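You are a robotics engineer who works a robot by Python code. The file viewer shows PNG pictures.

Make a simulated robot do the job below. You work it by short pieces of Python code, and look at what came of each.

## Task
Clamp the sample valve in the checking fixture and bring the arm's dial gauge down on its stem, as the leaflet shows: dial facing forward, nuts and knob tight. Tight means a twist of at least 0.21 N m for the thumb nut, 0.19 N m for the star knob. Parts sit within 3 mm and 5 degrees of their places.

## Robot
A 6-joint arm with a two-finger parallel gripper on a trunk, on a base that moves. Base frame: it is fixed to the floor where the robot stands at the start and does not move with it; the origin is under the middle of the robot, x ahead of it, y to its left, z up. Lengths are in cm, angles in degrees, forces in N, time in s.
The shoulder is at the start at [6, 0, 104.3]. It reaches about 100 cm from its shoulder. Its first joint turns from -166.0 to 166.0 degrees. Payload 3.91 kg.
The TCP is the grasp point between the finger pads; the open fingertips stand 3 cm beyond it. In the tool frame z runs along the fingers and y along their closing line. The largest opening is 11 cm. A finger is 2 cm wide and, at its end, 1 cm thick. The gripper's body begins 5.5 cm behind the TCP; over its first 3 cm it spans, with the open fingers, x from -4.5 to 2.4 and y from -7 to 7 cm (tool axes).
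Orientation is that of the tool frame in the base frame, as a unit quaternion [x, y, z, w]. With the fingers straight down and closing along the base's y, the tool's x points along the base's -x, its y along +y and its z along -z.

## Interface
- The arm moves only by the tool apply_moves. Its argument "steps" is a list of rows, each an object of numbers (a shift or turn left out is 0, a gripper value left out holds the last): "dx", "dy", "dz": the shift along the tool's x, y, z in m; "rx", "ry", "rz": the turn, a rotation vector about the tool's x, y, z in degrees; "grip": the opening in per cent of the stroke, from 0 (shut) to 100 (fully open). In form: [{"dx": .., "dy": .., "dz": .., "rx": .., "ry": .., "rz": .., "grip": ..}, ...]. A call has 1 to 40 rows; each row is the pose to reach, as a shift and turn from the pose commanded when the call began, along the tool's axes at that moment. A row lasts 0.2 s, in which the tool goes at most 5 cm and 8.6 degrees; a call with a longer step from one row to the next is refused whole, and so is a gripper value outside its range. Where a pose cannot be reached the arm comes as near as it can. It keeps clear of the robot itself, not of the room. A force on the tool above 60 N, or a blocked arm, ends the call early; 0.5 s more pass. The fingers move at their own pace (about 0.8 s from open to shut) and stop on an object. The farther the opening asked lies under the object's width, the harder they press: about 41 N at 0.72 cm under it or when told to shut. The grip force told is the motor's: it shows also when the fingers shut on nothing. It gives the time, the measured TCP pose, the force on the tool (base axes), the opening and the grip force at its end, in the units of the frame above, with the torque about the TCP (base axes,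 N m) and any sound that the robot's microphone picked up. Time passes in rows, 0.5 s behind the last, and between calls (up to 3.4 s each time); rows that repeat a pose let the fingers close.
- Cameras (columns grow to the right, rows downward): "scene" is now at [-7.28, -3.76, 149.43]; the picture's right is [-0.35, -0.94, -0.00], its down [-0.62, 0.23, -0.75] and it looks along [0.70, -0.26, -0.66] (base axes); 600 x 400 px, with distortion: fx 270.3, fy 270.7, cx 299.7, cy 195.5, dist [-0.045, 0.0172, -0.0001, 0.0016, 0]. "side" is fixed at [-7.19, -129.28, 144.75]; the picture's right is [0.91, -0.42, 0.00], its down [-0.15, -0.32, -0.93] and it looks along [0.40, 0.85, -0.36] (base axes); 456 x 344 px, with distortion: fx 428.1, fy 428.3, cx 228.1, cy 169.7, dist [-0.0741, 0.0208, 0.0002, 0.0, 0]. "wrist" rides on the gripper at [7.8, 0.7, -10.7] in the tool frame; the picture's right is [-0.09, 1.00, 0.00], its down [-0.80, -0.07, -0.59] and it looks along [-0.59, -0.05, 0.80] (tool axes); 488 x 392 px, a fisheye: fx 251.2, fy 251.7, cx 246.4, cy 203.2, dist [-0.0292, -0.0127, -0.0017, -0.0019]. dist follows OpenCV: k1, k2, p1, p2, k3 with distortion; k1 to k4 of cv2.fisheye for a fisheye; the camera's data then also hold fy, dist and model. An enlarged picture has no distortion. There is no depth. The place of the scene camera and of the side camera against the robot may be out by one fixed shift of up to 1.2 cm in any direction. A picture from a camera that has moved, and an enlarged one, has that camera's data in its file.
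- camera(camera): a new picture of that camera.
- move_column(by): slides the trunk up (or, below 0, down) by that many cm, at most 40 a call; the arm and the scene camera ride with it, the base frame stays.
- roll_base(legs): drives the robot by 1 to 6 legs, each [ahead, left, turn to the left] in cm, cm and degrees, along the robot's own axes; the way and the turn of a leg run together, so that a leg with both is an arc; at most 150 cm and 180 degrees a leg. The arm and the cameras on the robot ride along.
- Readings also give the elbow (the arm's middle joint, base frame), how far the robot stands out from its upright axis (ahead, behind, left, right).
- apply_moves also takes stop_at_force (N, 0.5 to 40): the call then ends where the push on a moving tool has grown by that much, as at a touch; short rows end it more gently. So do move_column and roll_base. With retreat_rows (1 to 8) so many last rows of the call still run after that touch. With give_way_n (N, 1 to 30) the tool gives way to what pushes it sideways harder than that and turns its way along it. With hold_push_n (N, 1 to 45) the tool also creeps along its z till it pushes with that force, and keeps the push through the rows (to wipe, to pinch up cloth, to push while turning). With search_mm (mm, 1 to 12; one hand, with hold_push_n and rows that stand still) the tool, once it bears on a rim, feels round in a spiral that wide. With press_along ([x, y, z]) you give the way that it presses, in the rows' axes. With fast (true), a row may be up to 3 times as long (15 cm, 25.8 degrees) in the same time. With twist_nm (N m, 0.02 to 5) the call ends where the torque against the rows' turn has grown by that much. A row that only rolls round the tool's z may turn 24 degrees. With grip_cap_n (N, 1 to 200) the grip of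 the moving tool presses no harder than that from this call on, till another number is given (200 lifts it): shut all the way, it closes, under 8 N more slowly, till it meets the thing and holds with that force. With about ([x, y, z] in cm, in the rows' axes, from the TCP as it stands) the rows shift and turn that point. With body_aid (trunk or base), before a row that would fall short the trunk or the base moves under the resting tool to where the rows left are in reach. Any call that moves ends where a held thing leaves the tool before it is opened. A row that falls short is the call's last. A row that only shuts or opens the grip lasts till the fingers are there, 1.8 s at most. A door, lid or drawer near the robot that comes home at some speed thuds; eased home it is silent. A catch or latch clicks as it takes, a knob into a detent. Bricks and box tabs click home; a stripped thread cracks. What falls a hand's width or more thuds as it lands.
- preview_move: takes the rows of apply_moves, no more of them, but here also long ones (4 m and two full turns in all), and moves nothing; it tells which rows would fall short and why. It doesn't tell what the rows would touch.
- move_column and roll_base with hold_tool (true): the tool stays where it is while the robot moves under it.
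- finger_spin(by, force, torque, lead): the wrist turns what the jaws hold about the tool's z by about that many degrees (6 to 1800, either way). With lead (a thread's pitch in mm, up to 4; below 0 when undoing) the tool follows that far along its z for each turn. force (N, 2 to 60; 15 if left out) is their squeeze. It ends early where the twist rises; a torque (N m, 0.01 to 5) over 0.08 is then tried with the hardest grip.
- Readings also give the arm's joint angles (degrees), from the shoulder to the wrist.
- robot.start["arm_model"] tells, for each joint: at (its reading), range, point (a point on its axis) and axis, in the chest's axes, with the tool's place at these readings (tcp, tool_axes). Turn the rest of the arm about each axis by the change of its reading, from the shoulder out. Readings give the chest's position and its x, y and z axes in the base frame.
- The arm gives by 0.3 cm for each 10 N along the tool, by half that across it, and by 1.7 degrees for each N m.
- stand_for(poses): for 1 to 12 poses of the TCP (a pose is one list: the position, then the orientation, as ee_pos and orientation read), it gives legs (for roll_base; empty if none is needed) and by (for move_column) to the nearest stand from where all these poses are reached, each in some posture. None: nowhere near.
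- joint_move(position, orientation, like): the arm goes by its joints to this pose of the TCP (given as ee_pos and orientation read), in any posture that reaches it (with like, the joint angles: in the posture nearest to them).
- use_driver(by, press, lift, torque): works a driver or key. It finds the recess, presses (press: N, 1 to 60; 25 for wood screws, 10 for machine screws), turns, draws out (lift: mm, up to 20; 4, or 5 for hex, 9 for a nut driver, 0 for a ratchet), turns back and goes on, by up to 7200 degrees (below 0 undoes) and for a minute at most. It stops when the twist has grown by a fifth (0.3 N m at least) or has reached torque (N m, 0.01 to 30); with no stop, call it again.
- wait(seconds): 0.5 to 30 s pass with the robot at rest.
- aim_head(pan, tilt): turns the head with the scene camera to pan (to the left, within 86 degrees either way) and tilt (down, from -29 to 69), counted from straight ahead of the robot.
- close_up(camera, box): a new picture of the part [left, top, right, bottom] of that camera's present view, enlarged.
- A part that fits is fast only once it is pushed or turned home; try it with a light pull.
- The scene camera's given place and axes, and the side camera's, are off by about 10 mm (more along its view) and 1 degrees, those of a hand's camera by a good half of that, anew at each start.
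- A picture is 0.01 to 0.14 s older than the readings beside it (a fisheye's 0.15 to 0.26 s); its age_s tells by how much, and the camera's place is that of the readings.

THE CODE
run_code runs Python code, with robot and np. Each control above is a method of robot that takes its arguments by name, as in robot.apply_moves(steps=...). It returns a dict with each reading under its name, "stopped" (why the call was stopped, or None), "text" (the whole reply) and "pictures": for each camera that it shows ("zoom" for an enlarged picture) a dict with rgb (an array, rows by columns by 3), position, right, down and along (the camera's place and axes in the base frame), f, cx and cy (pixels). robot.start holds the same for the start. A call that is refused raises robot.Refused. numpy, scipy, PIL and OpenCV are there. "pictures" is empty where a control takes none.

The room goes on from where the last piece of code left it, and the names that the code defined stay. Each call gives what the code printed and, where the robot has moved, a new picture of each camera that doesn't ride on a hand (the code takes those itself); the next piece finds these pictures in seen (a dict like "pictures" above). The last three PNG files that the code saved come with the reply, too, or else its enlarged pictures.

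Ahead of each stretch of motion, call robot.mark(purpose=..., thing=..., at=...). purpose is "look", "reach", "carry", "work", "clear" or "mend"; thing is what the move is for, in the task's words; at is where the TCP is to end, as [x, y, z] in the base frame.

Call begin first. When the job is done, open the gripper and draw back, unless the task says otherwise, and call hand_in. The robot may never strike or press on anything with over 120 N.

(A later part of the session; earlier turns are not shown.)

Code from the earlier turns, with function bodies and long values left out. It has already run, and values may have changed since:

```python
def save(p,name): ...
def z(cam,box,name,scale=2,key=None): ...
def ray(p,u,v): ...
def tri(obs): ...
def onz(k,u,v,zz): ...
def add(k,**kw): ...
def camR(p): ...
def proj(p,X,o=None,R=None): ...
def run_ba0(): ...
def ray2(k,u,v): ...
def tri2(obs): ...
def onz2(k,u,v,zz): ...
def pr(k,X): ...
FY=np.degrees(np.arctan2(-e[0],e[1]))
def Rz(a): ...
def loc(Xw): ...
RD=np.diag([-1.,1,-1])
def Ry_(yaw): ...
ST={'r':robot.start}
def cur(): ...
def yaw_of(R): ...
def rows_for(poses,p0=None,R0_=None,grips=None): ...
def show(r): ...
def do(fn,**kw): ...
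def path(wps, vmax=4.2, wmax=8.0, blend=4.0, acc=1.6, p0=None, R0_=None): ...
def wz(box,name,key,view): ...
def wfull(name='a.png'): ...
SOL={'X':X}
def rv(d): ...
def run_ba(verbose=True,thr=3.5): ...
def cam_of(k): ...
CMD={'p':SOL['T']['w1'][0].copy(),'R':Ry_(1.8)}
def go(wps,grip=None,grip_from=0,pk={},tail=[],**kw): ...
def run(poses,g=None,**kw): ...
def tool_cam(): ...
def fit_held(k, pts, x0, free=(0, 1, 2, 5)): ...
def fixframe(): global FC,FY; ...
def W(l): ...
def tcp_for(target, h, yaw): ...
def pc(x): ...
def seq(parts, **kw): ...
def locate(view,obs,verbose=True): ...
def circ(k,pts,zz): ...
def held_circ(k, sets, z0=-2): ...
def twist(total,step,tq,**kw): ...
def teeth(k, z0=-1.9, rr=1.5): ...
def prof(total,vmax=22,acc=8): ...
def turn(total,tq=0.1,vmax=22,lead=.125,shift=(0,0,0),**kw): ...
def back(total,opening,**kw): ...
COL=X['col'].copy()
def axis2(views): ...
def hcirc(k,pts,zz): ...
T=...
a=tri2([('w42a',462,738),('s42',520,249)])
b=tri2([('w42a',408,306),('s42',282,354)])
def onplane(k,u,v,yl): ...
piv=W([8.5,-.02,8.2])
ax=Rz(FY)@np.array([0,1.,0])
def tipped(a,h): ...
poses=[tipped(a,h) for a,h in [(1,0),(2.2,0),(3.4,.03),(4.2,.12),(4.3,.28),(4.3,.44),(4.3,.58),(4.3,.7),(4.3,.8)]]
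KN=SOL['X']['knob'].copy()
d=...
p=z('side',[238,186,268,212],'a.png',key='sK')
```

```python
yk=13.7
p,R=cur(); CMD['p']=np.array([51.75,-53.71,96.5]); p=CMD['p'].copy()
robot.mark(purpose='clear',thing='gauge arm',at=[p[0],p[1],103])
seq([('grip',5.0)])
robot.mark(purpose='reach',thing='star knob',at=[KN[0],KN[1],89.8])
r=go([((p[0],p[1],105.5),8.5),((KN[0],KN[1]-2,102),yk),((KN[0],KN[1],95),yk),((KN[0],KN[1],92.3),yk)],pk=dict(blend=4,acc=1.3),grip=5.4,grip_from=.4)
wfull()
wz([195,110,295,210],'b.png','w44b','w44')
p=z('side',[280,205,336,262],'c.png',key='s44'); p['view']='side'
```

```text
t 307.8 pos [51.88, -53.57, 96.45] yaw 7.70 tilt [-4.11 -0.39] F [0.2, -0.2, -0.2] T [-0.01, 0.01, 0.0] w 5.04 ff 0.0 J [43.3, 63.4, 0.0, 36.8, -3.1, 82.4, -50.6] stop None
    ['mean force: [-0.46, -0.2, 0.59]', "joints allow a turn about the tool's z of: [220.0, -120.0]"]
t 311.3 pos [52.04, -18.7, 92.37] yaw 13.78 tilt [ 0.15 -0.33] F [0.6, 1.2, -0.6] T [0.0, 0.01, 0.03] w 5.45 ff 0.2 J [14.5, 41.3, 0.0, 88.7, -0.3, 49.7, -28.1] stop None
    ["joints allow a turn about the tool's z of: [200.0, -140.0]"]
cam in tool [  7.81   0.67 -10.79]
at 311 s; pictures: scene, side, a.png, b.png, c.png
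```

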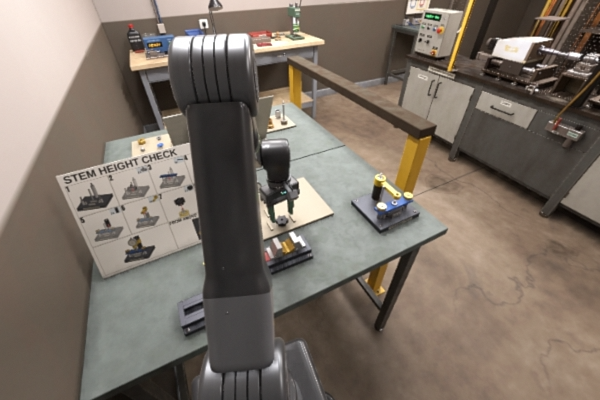

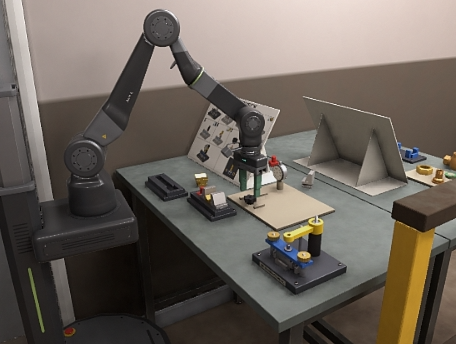

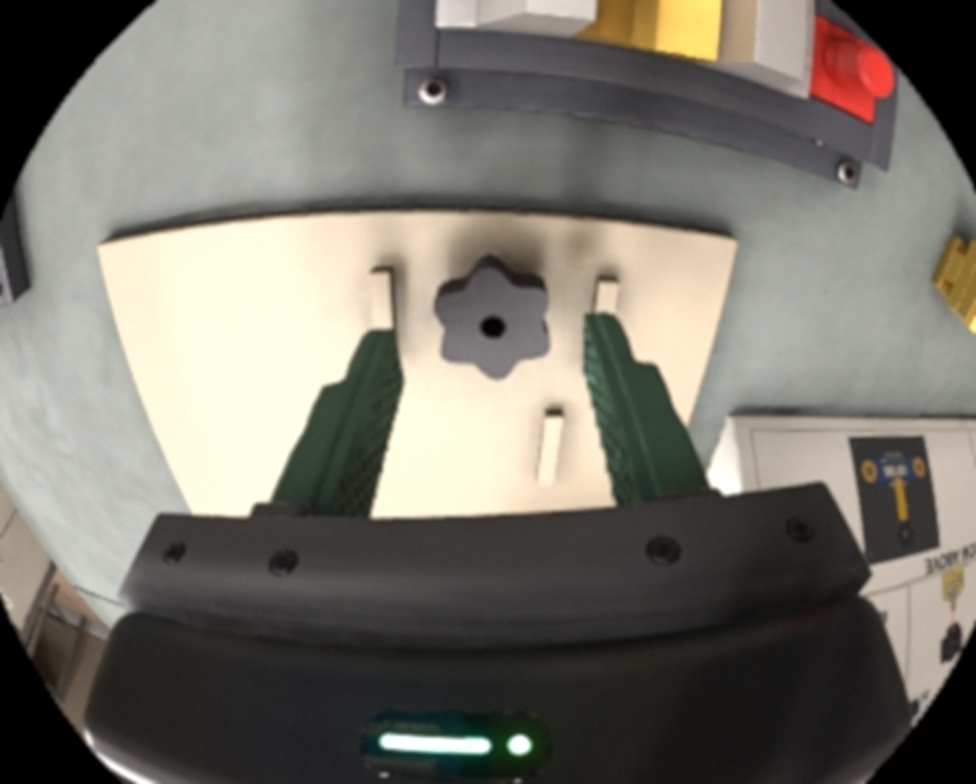

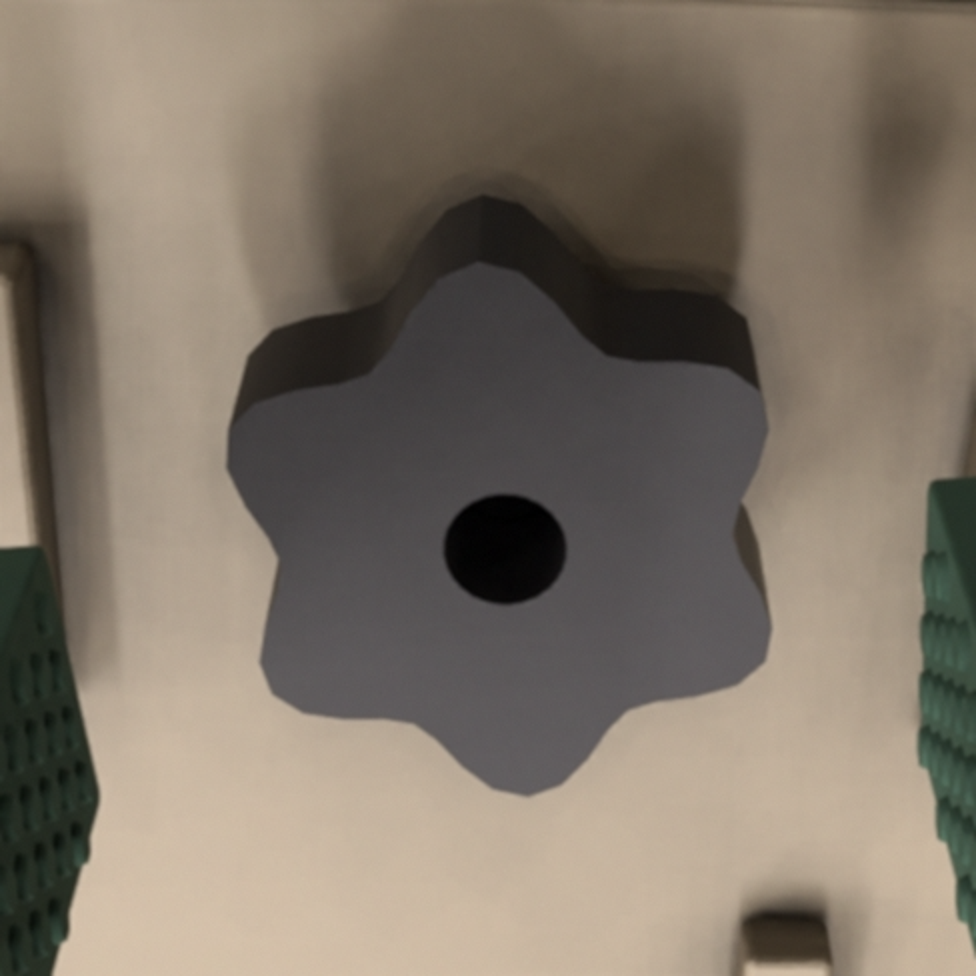

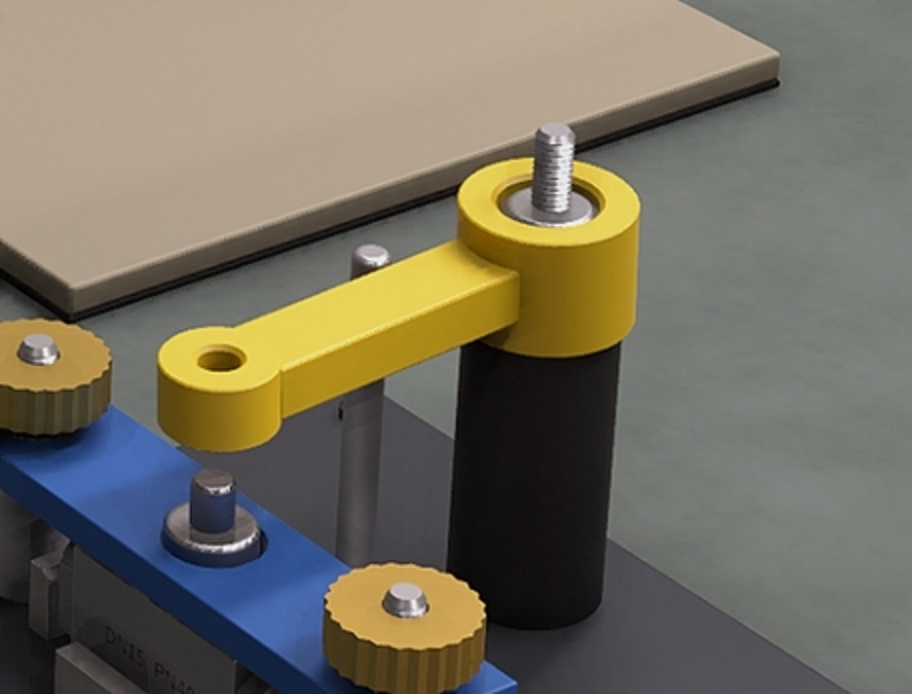

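```python
for zz in [-4.2,-4.3,-4.4]:
    print(hcirc('w44b',[(478,262),(756,388),(766,660),(528,796),(273,694),(232,424)],zz),hcirc('w44b',[(443,550),(567,548),(504,493),(506,605)],zz))
hk=hcirc('w44b',[(443,550),(567,548),(504,493),(506,605)],-4.28)[0]
Q=hcirc('w44b',[(478,262),(528,796)],-4.28); print(np.degrees(np.arctan2(*(Q[1]-Q[0])[::-1])))
y1=yaw_of(cur()[1]); CMD['p']=KN-Rz(y1)@hk; print(CMD['p'])
r=go([((KN[0],KN[1],90.9),yk),((KN[0],KN[1],89.8),yk)],pk=dict(vmax=1.2,acc=.6),tail=[0],grip_cap_n=20)
wz([195,135,295,235],'a.png','w45b','w45')
```

```text
(array([-0.08,  0.06, -4.2 ]), np.float64(2.044), np.float64(0.007)) (array([-0.08,  0.06, -4.2 ]), np.float64(0.429), np.float64(0.001))
(array([-0.03,  0.06, -4.3 ]), np.float64(2.058), np.float64(0.007)) (array([-0.02,  0.06, -4.3 ]), np.float64(0.432), np.float64(0.001))
(array([ 0.02,  0.05, -4.4 ]), np.float64(2.072), np.float64(0.007)) (array([ 0.03,  0.05, -4.4 ]), np.float64(0.435), np.float64(0.001))
-0.01574134261778157
[ 52.17 -18.78  92.34]
t 313.5 pos [52.04, -18.62, 89.89] yaw 13.78 tilt [0.11 0.01] F [-0.4, 0.3, 1.1] T [-0.01, 0.0, 0.01] w 3.94 ff 18.2 J [14.4, 43.9, 0.0, 89.4, -0.2, 46.6, -28.0] stop None
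    ["joints allow a turn about the tool's z of: [200.0, -140.0]"]
at 314 s; pictures: scene, side, a.png
```

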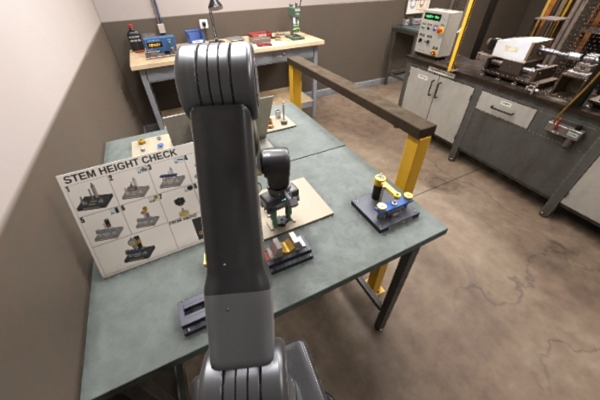

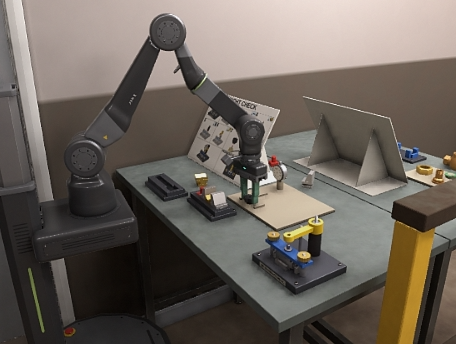

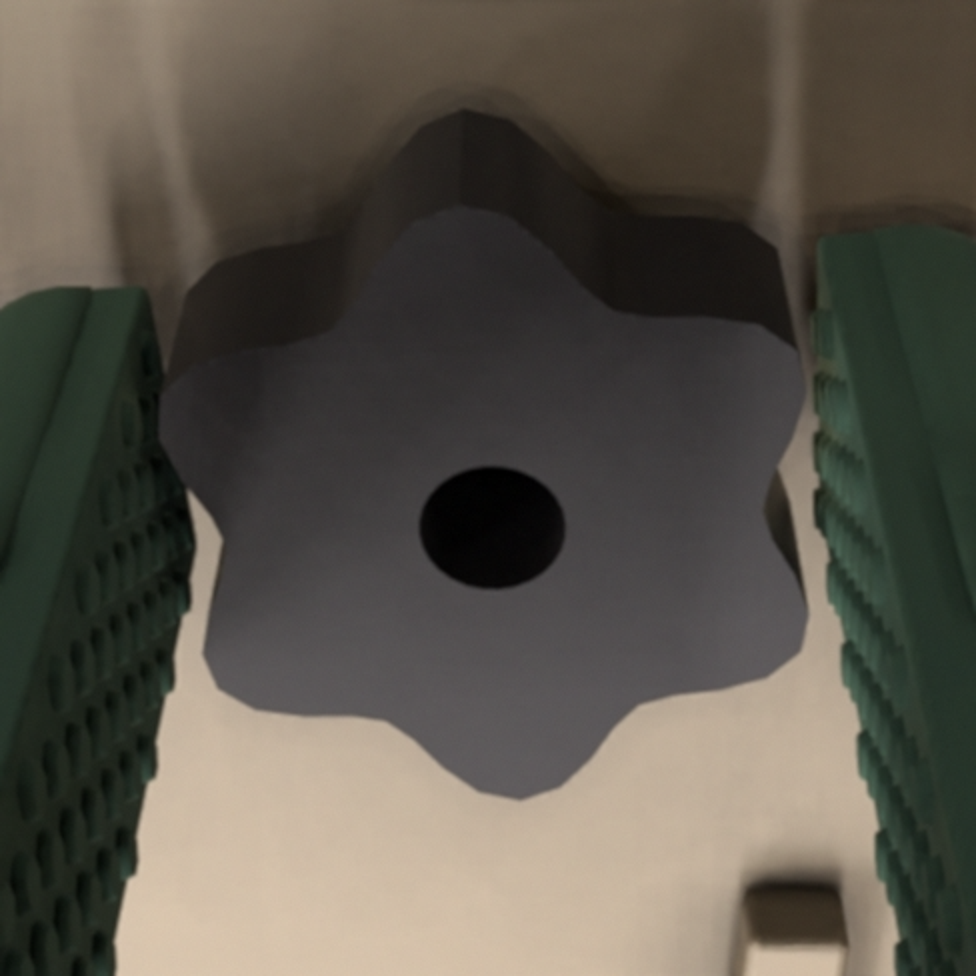

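```python
KT=[(463,205),(796,349),(801,652),(520,799),(219,688),(163,391)]; KH=[(419,528),(566,527),(491,466),(493,590)]
hk=held_circ('w45b',[(2.058,0,KT),(.432,0,KH)])
CMD['p']=KN-Rz(yk)@hk
tgt=tcp_for(COL+[0,0,2.35+0.45],hk,yk); print(CMD['p'],tgt)
robot.mark(purpose='carry',thing='star knob',at=list(tgt-[0,0,1.6]))
r=go([((KN[0],KN[1]-1,105.5),yk),((tgt[0],tgt[1]+.5,105.5),yk),(tgt,yk)],pk=dict(blend=5,acc=1.3))
wz([130,10,350,240],'a.png','w46a','w46')
p=z('side',[292,195,336,240],'b.png',key='s46'); p['view']='side'
p=z('scene',[366,155,402,195],'c.png',key='c46'); p['view']='scene1'
```

```text
held [ 0.03  0.01 -1.52] maxres 0.008
[ 52.1  -18.75  89.58] [ 51.7  -53.74 101.75]
t 317.2 pos [51.67, -53.58, 102.03] yaw 13.78 tilt [0. 0.] F [1.1, 1.0, -1.4] T [0.01, 0.01, -0.01] w 3.91 ff 17.3 J [44.2, 59.3, 0.0, 35.2, -0.1, 85.3, -58.0] stop None
    ["joints allow a turn about the tool's z of: [230.0, -110.0]"]
at 317 s; pictures: scene, side, a.png, b.png, c.png
```

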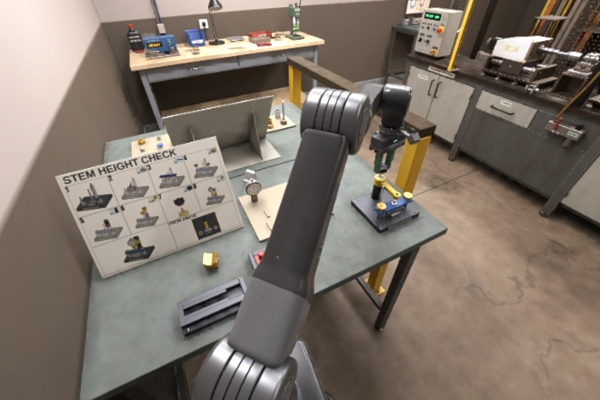

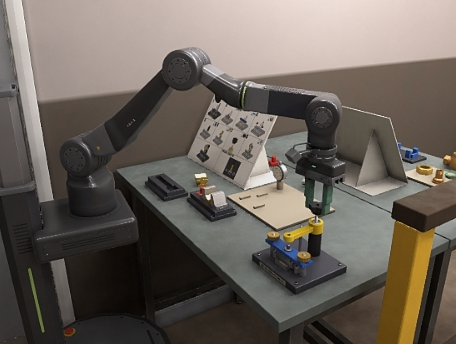

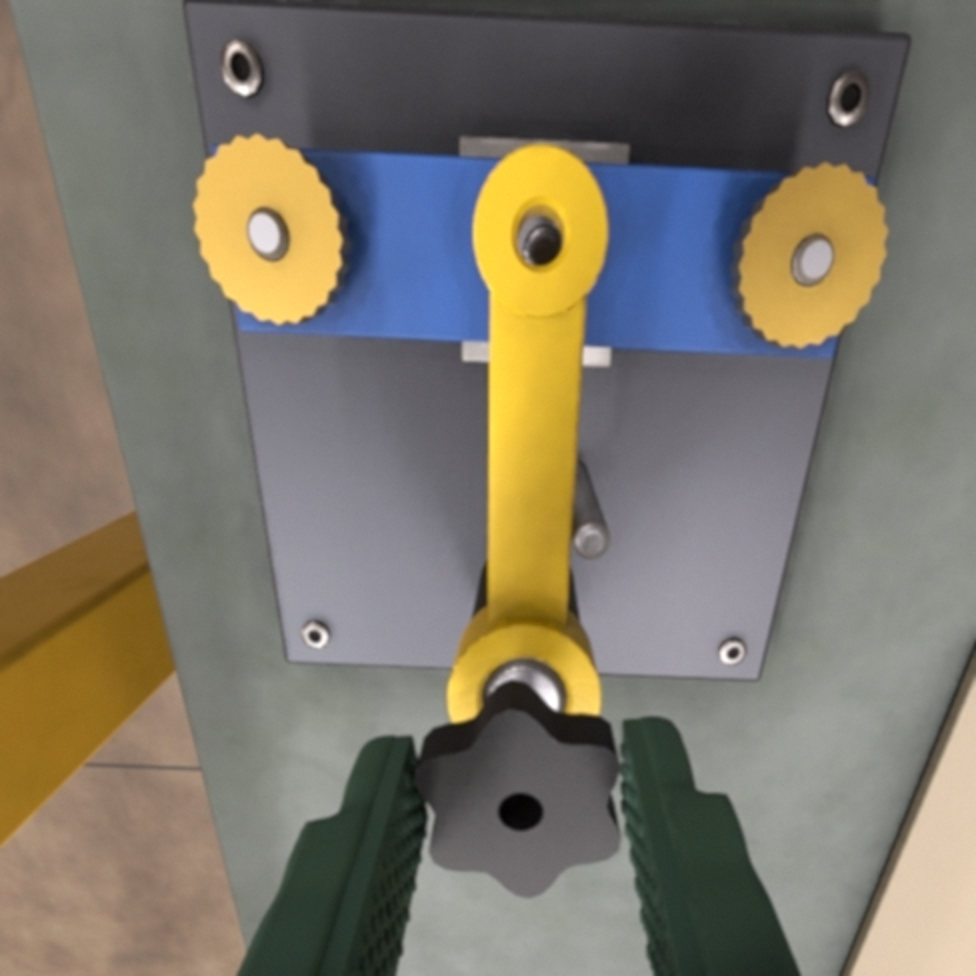

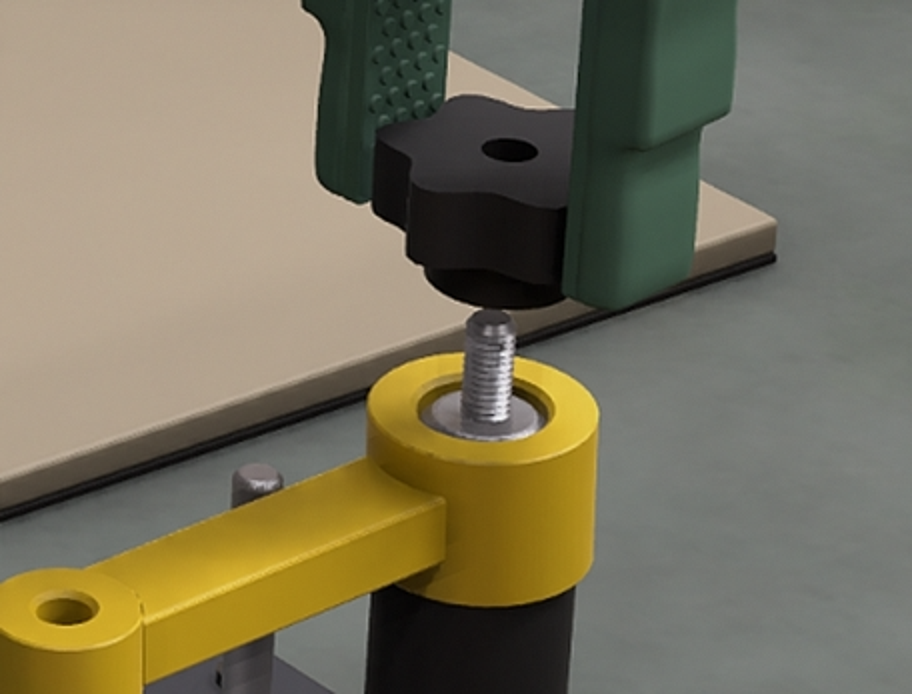

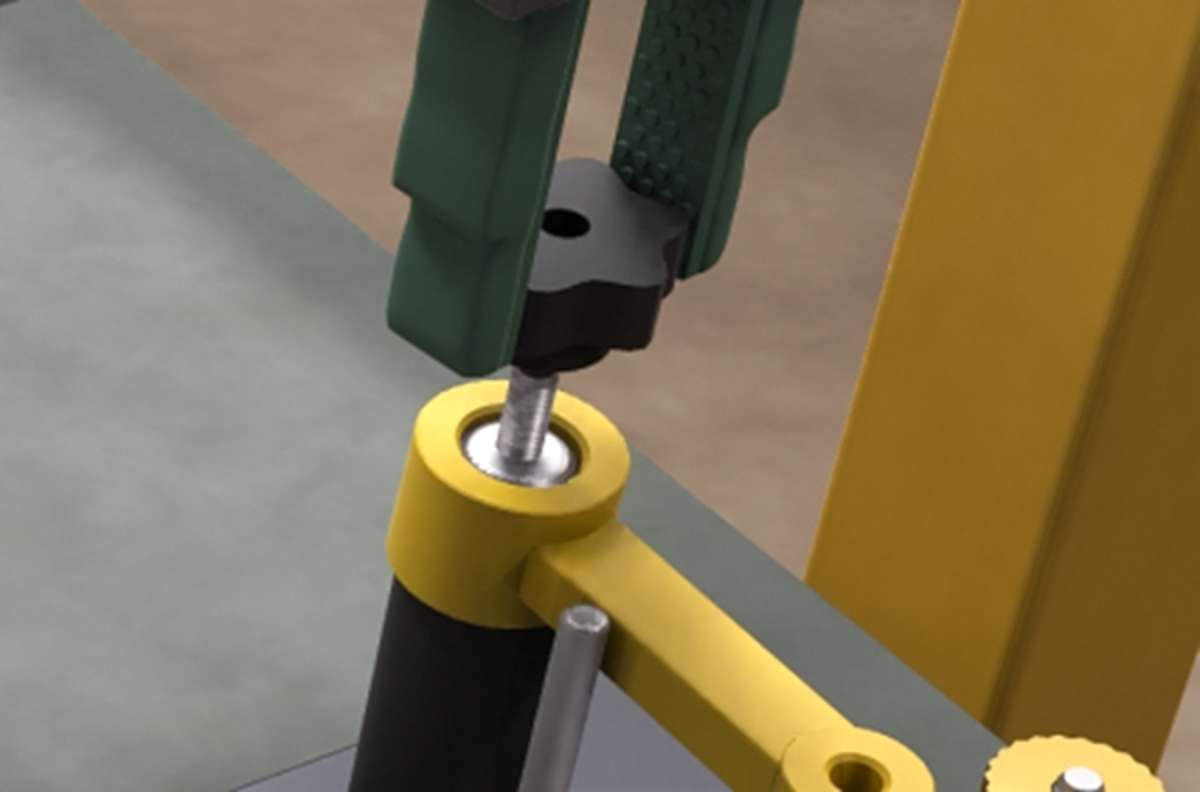

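```python
T=locate('w46',{'w46a':dict(FR=(240,68),FL=(851,98),BR=(315,635),BL=(733,652),pin=(591,540),studR=(264,233),studL=(817,259),cBR=(287,660),cBL=(759,679))})
n=T[0]+T[1]@RD@hk; print('via hand',n-COL)
q=tri2([('s46',509,150),('c46',565,223)]); c=tri2([('s46',491,318),('c42',537,168)]); print(q,c,q[0]-c[0])
q=tri2([('s46',509,150),('c46',565,223),('w46a',521,811)]); print(q[0]-COL,q[1])
print('small end',loc(tri2([('s46',67,607),('c46',858,773),('w46a',540,232)])[0]))
```

```text
w46 tcp [ 51.69 -53.72 102.07] yaw 13.80 tilt [-0.02 -0.13] cmd [ 51.7  -53.74 101.75] res [ 0.2 -0.9 -0.9 -0.7  0.1 -0.1 -0.   0.3  0.7  0.2  0.2  0.6  0.2 -0.2
  0.3  1.  -1.9  0.2]
via hand [-0.    0.02  3.13]
(array([ 51.92, -53.64, 100.3 ]), [0.02, 0.02]) (array([ 51.8 , -53.66,  97.42]), [0.04, 0.04]) [0.12 0.02 2.88]
[0.18 0.06 2.87] [0.01, 0.05, 0.05]
small end [ 0.01 -0.04  8.2 ]
at 317 s; pictures: none, as the robot has not moved
```

```python
CMD['p']=T[0].copy(); p1=CMD['p']+[-.13,-.03,0]
hs_=[.08,.2,.35,.5,.65,.8,1.0,1.2,1.35,1.48,1.6,1.7,1.8,1.9,2.0]
r=run([(p1-[0,0,h],Ry_(yk)) for h in hs_],stop_at_force=4.5)
wz([195,135,295,235],'a.png','w47b','w47')
p=z('side',[292,195,336,240],'b.png',key='s47'); p['view']='side'
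```

```text
t 320.7 pos [51.58, -53.74, 100.25] yaw 13.78 tilt [0.11 0.01] F [-1.5, -1.9, 0.9] T [0.02, 0.0, 0.05] w 3.91 ff 17.8 J [44.3, 59.9, 0.0, 36.9, -0.1, 83.1, -58.0] stop stopped in row 15: the force on the tool changed by as much as was asked; the commanded pose now lies on the row's line, as far along as the tool got
    ["joints allow a turn about the tool's z of: [230.0, -110.0]", "stopped in row 15: the force on the tool changed by as much as was asked; the commanded pose now lies on the row's line, as far along as the tool got"]
at 321 s; pictures: scene, side, a.png, b.png
```

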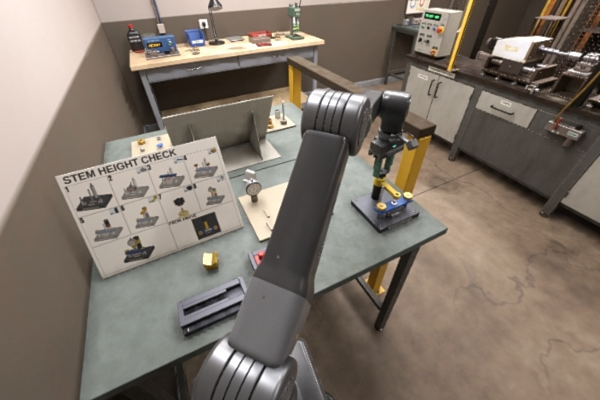

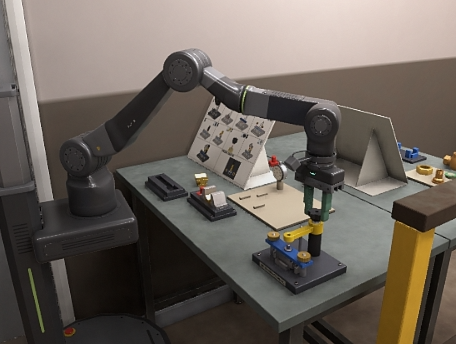

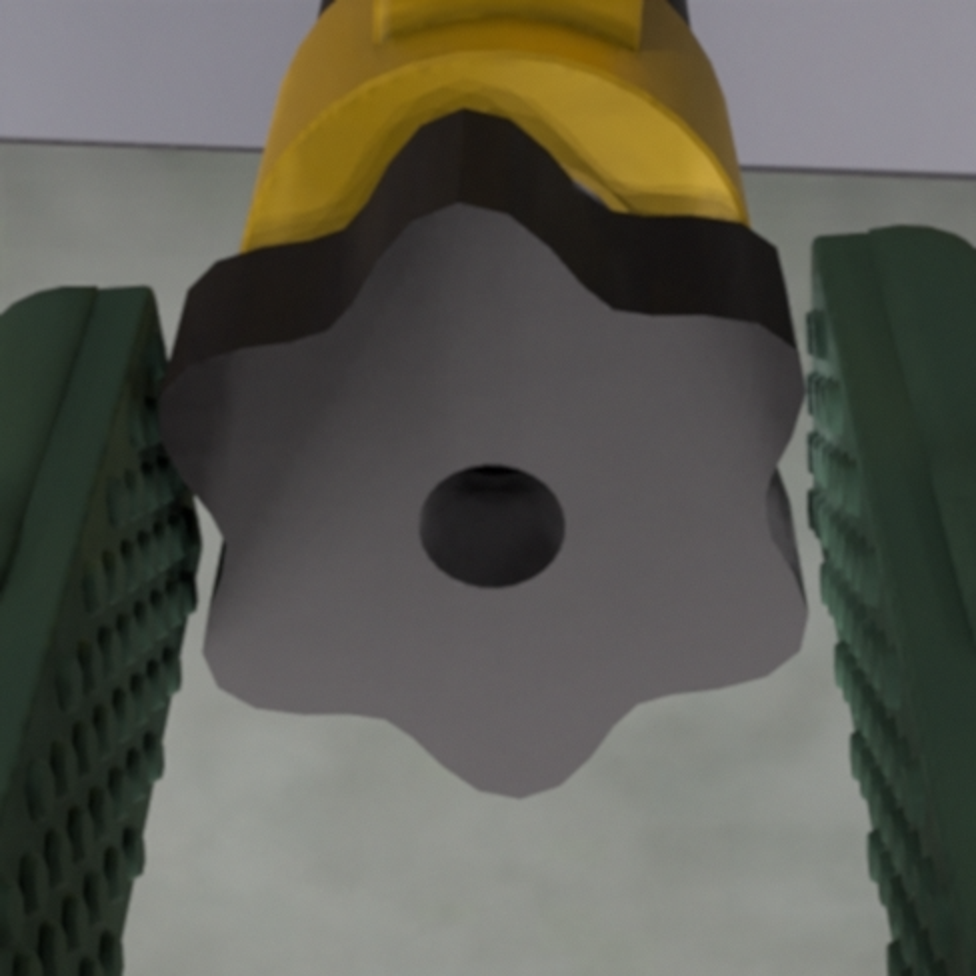

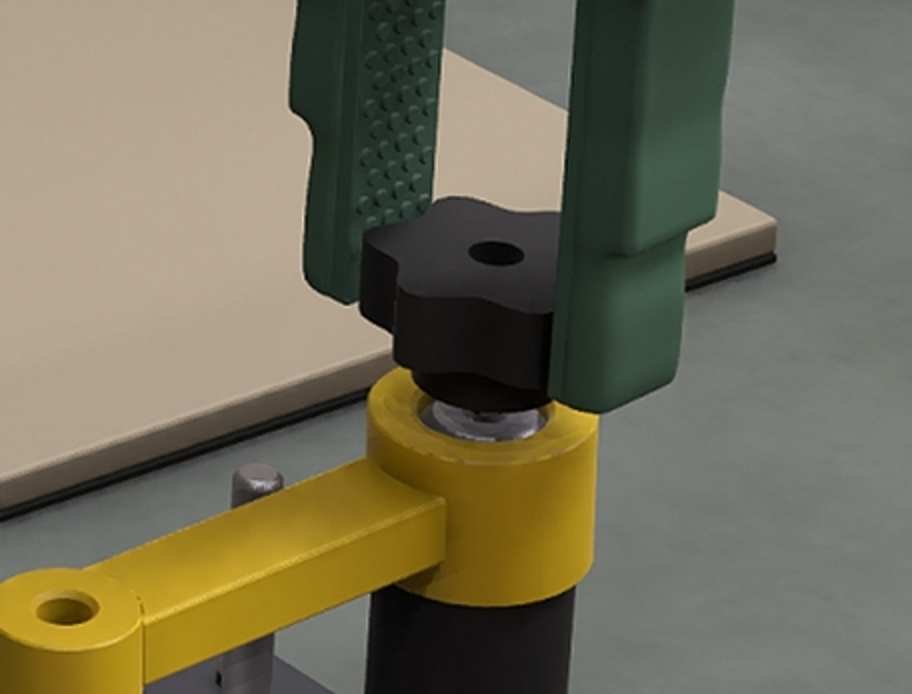

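```python
robot.mark(purpose='work',thing='star knob',at=[51.72,-53.73,99.8])
CMD['R']=Ry_(yk)
ecc=np.array([.15,0,0]); axis=CMD['p']+Rz(yk)@ecc+[-.02,-.03,0]
poses=[(axis-Rz(yk-a)@ecc-[0,0,.125*a/360],Ry_(yk-a)) for a in prof(210,22)]
rows=rows_for(poses,CMD['p'],CMD['R'])
for row,a in zip(rows,prof(210,22)): row.update(rx=0,ry=0,rz=round(float(a),3))
j0=ST['r']['joint angles'][6]
r=do('apply_moves',steps=rows,twist_nm=0.12); tot=r['joint angles'][6]-j0
if not r['stopped']: CMD['p'],CMD['R']=poses[-1]
def back(total,opening,shift=(0,0,0),**kw):
    d=CMD['R'].T@np.array(shift,float)/100; sh=lambda f: dict(dx=round(d[0]*f,6),dy=round(d[1]*f,6),dz=round(d[2]*f,6))
    rows=[dict(grip=pc(opening))]+[dict(rz=round(-x,3),**sh(min(1,3*x/total))) for x in prof(total,23,10)]+[dict(rz=-total,grip=0,**sh(1))]
    r=do('apply_moves',steps=rows,**kw); CMD['R']=CMD['R']@rv([0,0,-total]); CMD['p']=CMD['p']+np.array(shift); return r
p=z('side',[292,195,336,240],'a.png',key='s48'); p['view']='side'
if not r['stopped']:
    sh=axis-CMD['p']; sh[2]=0
    back(300,5.0,shift=sh)
    dj,st=turn(300,0.12); tot+=dj; print('total',tot)
p=z('side',[292,195,336,240],'b.png',key='s49'); p['view']='side'
wz([195,135,295,235],'c.png','w49b','w49')
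```

```text
t 323.4 pos [51.72, -53.77, 100.28] yaw 163.90 tilt [0.02 0.11] F [-0.8, 2.4, 0.4] T [-0.05, -0.01, 0.03] w 3.91 ff 17.5 J [44.2, 60.3, 0.0, 36.2, 0.0, 83.5, 151.9] stop None
    ["joints allow a turn about the tool's z of: [20.0, -320.0]"]
t 328.5 pos [51.71, -53.49, 100.23] yaw 104.06 tilt [0.23 0.11] F [-2.0, -0.7, -0.7] T [0.1, -0.16, 0.0] w 3.91 ff 19.9 J [44.2, 59.9, 0.0, 37.0, 0.1, 82.9, -148.3] stop None
    ["joints allow a turn about the tool's z of: [320.0, -20.0]"]
t 332.1 pos [51.61, -53.66, 100.14] yaw 163.90 tilt [0.24 0.08] F [-1.2, -1.8, 0.3] T [0.01, 0.12, 0.04] w 3.9 ff 20.4 J [44.3, 60.0, 0.0, 36.9, 0.1, 82.9, 151.7] stop None
    ["joints allow a turn about the tool's z of: [20.0, -320.0]"]
total 509.9
at 332 s; pictures: scene, side, a.png, b.png, c.png
```

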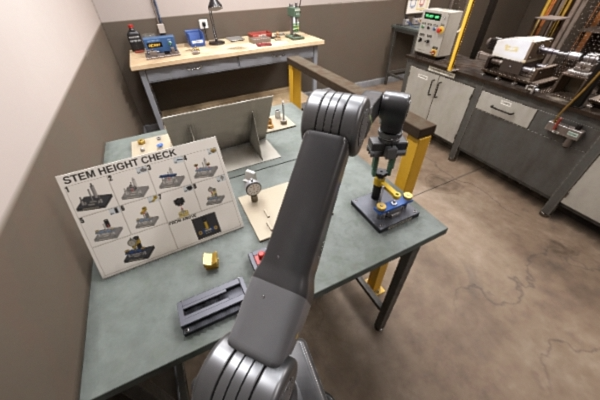

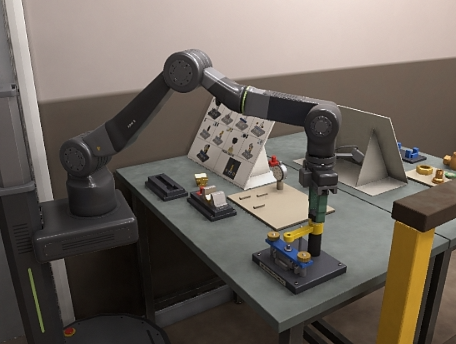

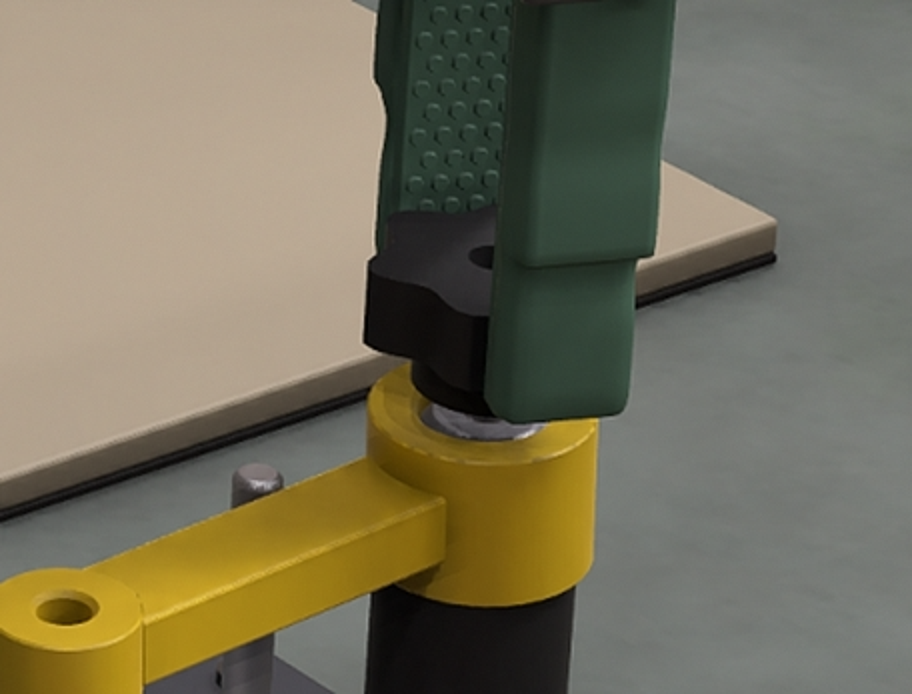

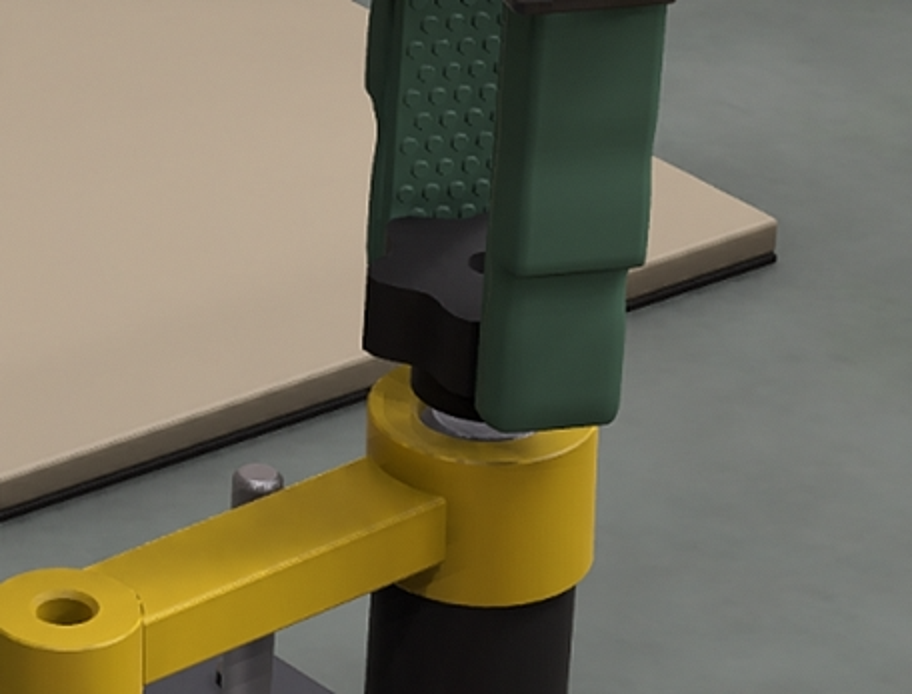

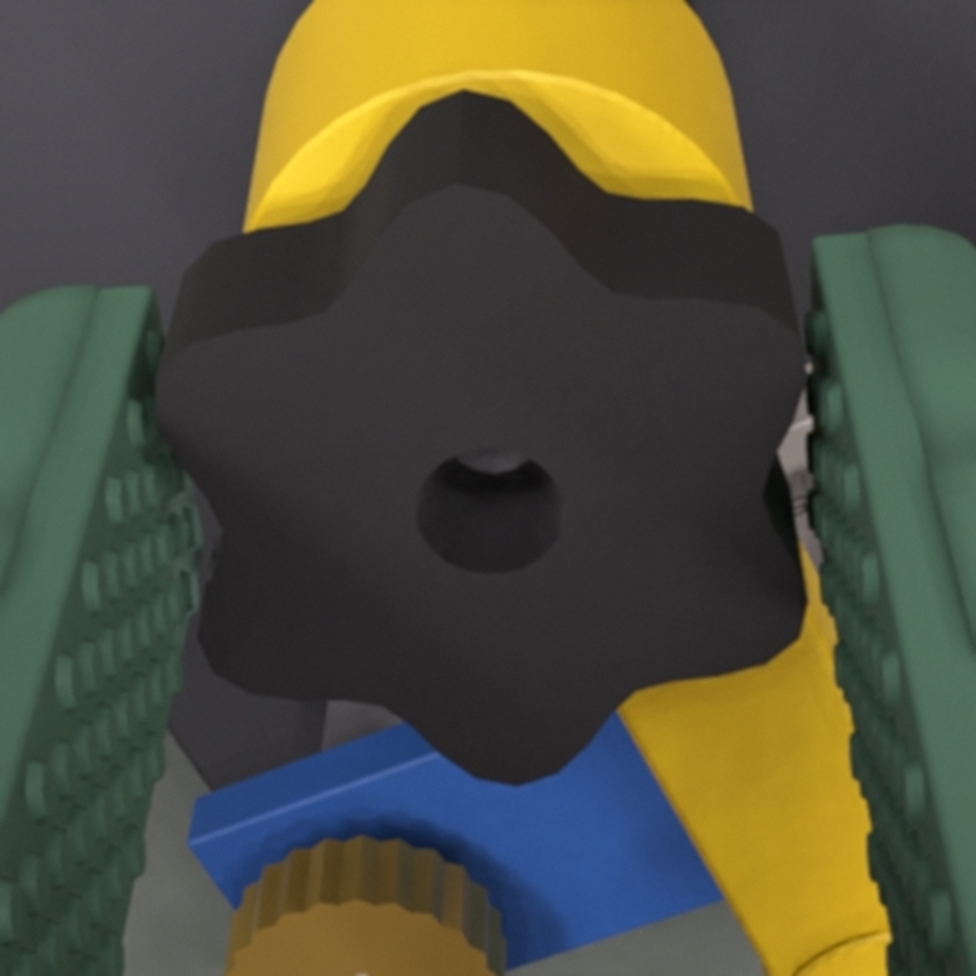

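```python
for i in range(2):
    back(300,5.0)
    dj,st=turn(300,0.12,vmax=18); tot+=dj; print('total',tot)
    p=z('side',[280,200,336,250],'ab'[i]+'.png',key='s50%d'%i); p['view']='side'
    if st: break
wz([195,135,295,235],'c.png','w50b','w50')
```

```text
t 337.2 pos [51.63, -53.65, 100.11] yaw 104.22 tilt [ 0. -0.] F [0.9, 1.6, 0.0] T [0.04, 0.31, -0.06] w 3.93 ff 19.6 J [44.2, 60.1, 0.0, 36.9, 0.0, 83.0, -148.3] stop None
    ["joints allow a turn about the tool's z of: [320.0, -20.0]"]
t 341.4 pos [51.74, -53.64, 100.11] yaw 163.90 tilt [-0.13 -0.1 ] F [-2.2, -0.6, 0.7] T [-0.05, -0.02, 0.03] w 3.91 ff 20.2 J [44.2, 60.1, 0.0, 37.0, -0.2, 82.8, 152.0] stop None
    ["joints allow a turn about the tool's z of: [20.0, -320.0]"]
total 810.2
t 346.5 pos [51.75, -53.74, 100.18] yaw 104.22 tilt [0.3 0.2] F [-2.1, -0.6, 0.5] T [0.01, -0.04, 0.0] w 3.88 ff 19.1 J [44.3, 60.1, 0.0, 36.8, 0.2, 82.9, -148.5] stop None
    ["joints allow a turn about the tool's z of: [320.0, -20.0]"]
t 350.7 pos [51.7, -53.62, 99.91] yaw 163.79 tilt [ 0.23 -0.03] F [2.4, -4.5, 0.4] T [0.02, 0.03, 0.06] w 3.88 ff 19.5 J [44.2, 60.0, 0.0, 37.2, 0.1, 82.5, 151.9] stop None
    ["joints allow a turn about the tool's z of: [20.0, -320.0]"]
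total 1110.6
at 351 s; pictures: scene, side, a.png, b.png, c.png
```

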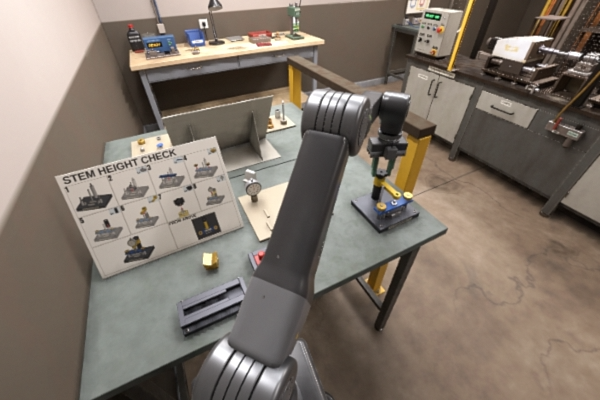

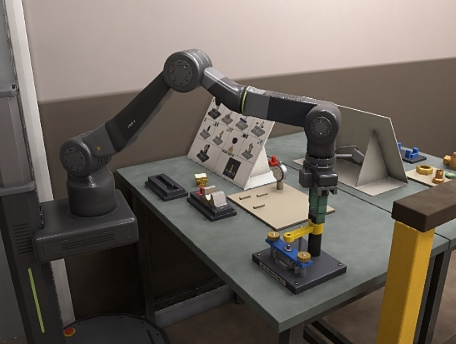

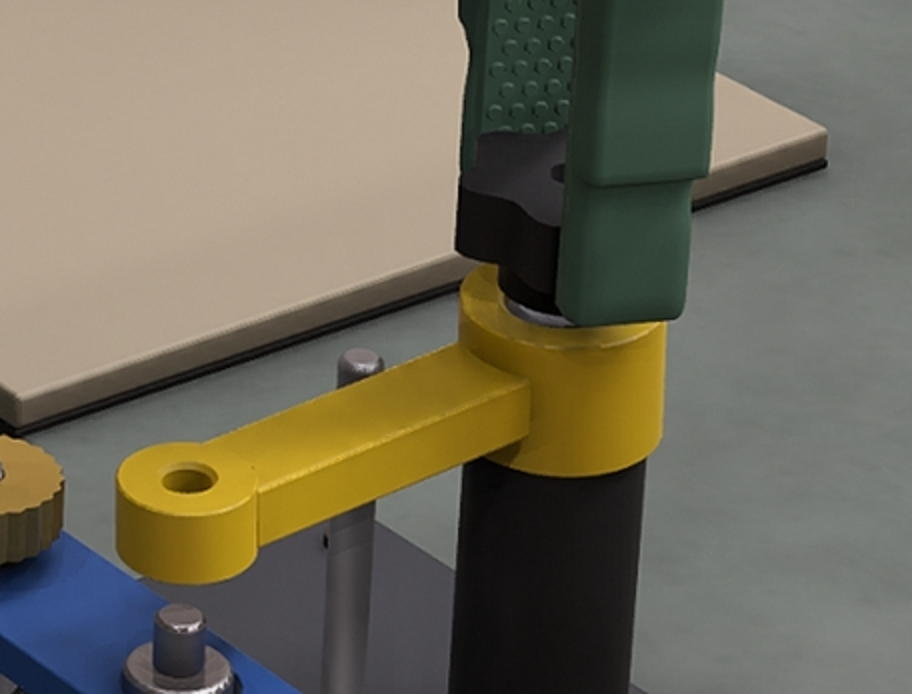

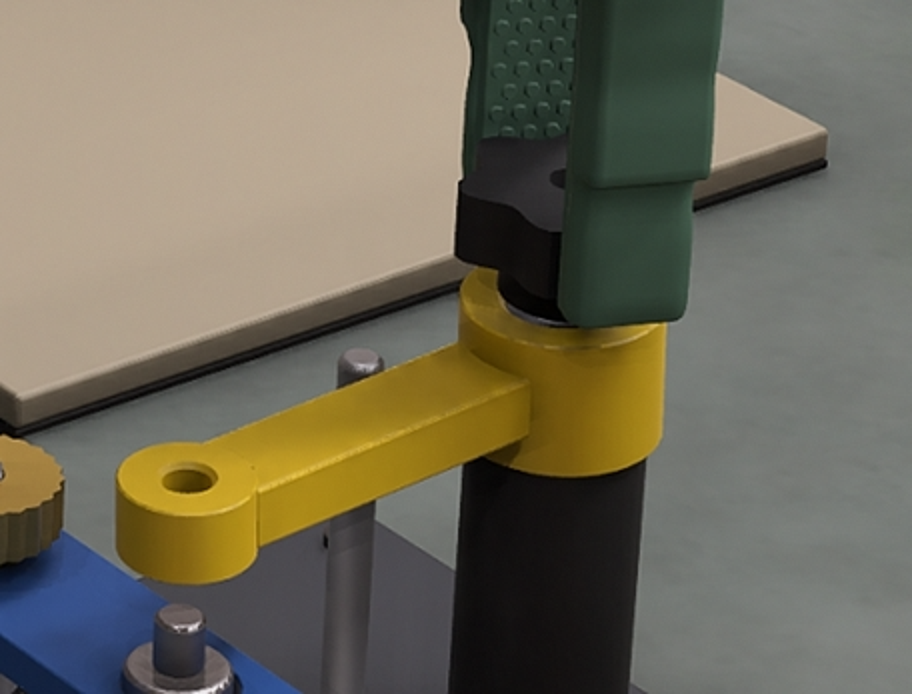

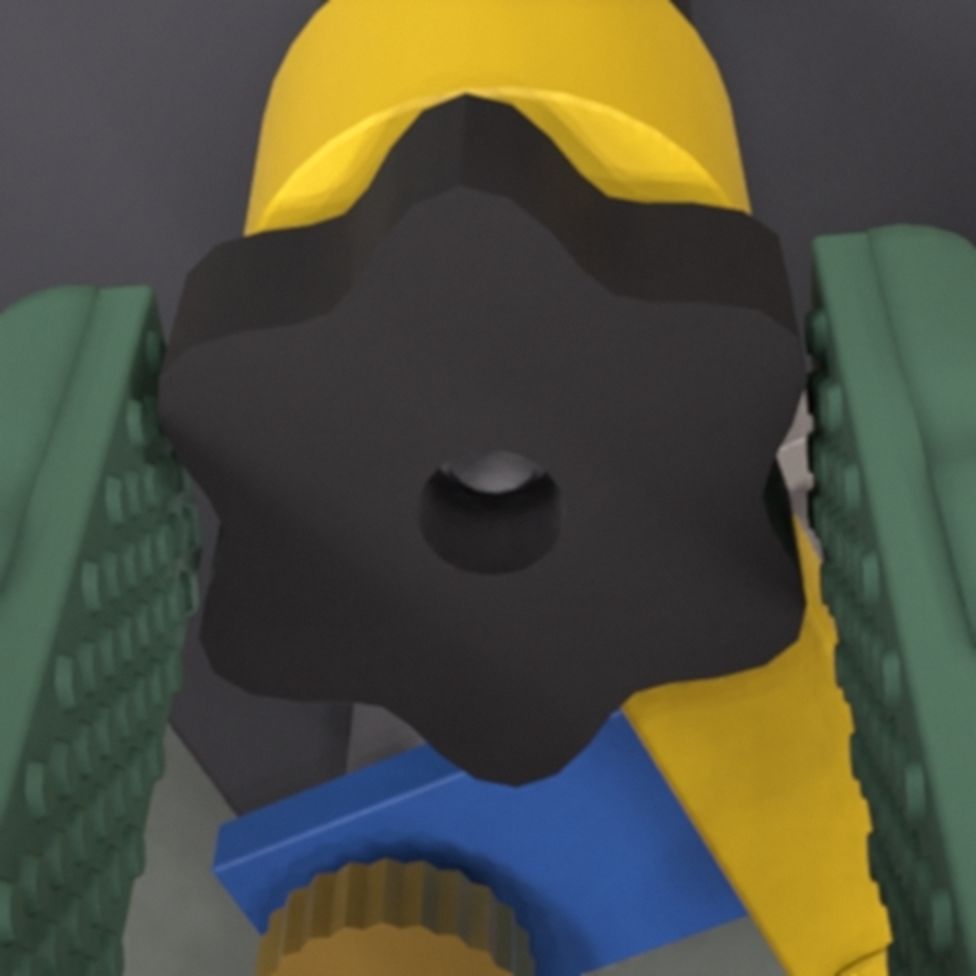

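```python
back(300,5.0,shift=(0,-.02,0))
dj,st=turn(300,0.12,vmax=12); tot+=dj; print('total',tot)
p=z('side',[280,200,336,250],'a.png',key='s51'); p['view']='side'
wz([195,135,295,235],'c.png','w51b','w51')
```

```text
t 356.1 pos [51.68, -53.59, 99.93] yaw 104.13 tilt [-0.02  0.16] F [-0.9, 0.2, 0.2] T [-0.06, 0.01, 0.01] w 3.88 ff 16.8 J [44.2, 60.2, 0.0, 36.8, 0.0, 83.1, -148.3] stop None
    ["joints allow a turn about the tool's z of: [320.0, -20.0]"]
t 361.7 pos [51.77, -53.61, 99.86] yaw 164.13 tilt [0.02 0.11] F [-1.8, 0.9, -0.2] T [0.02, 0.09, 0.05] w 3.88 ff 16.7 J [44.3, 60.3, 0.0, 36.9, -0.1, 82.8, 151.6] stop None
    ["joints allow a turn about the tool's z of: [20.0, -320.0]"]
total 1410.5
at 362 s; pictures: scene, side, a.png, c.png
```

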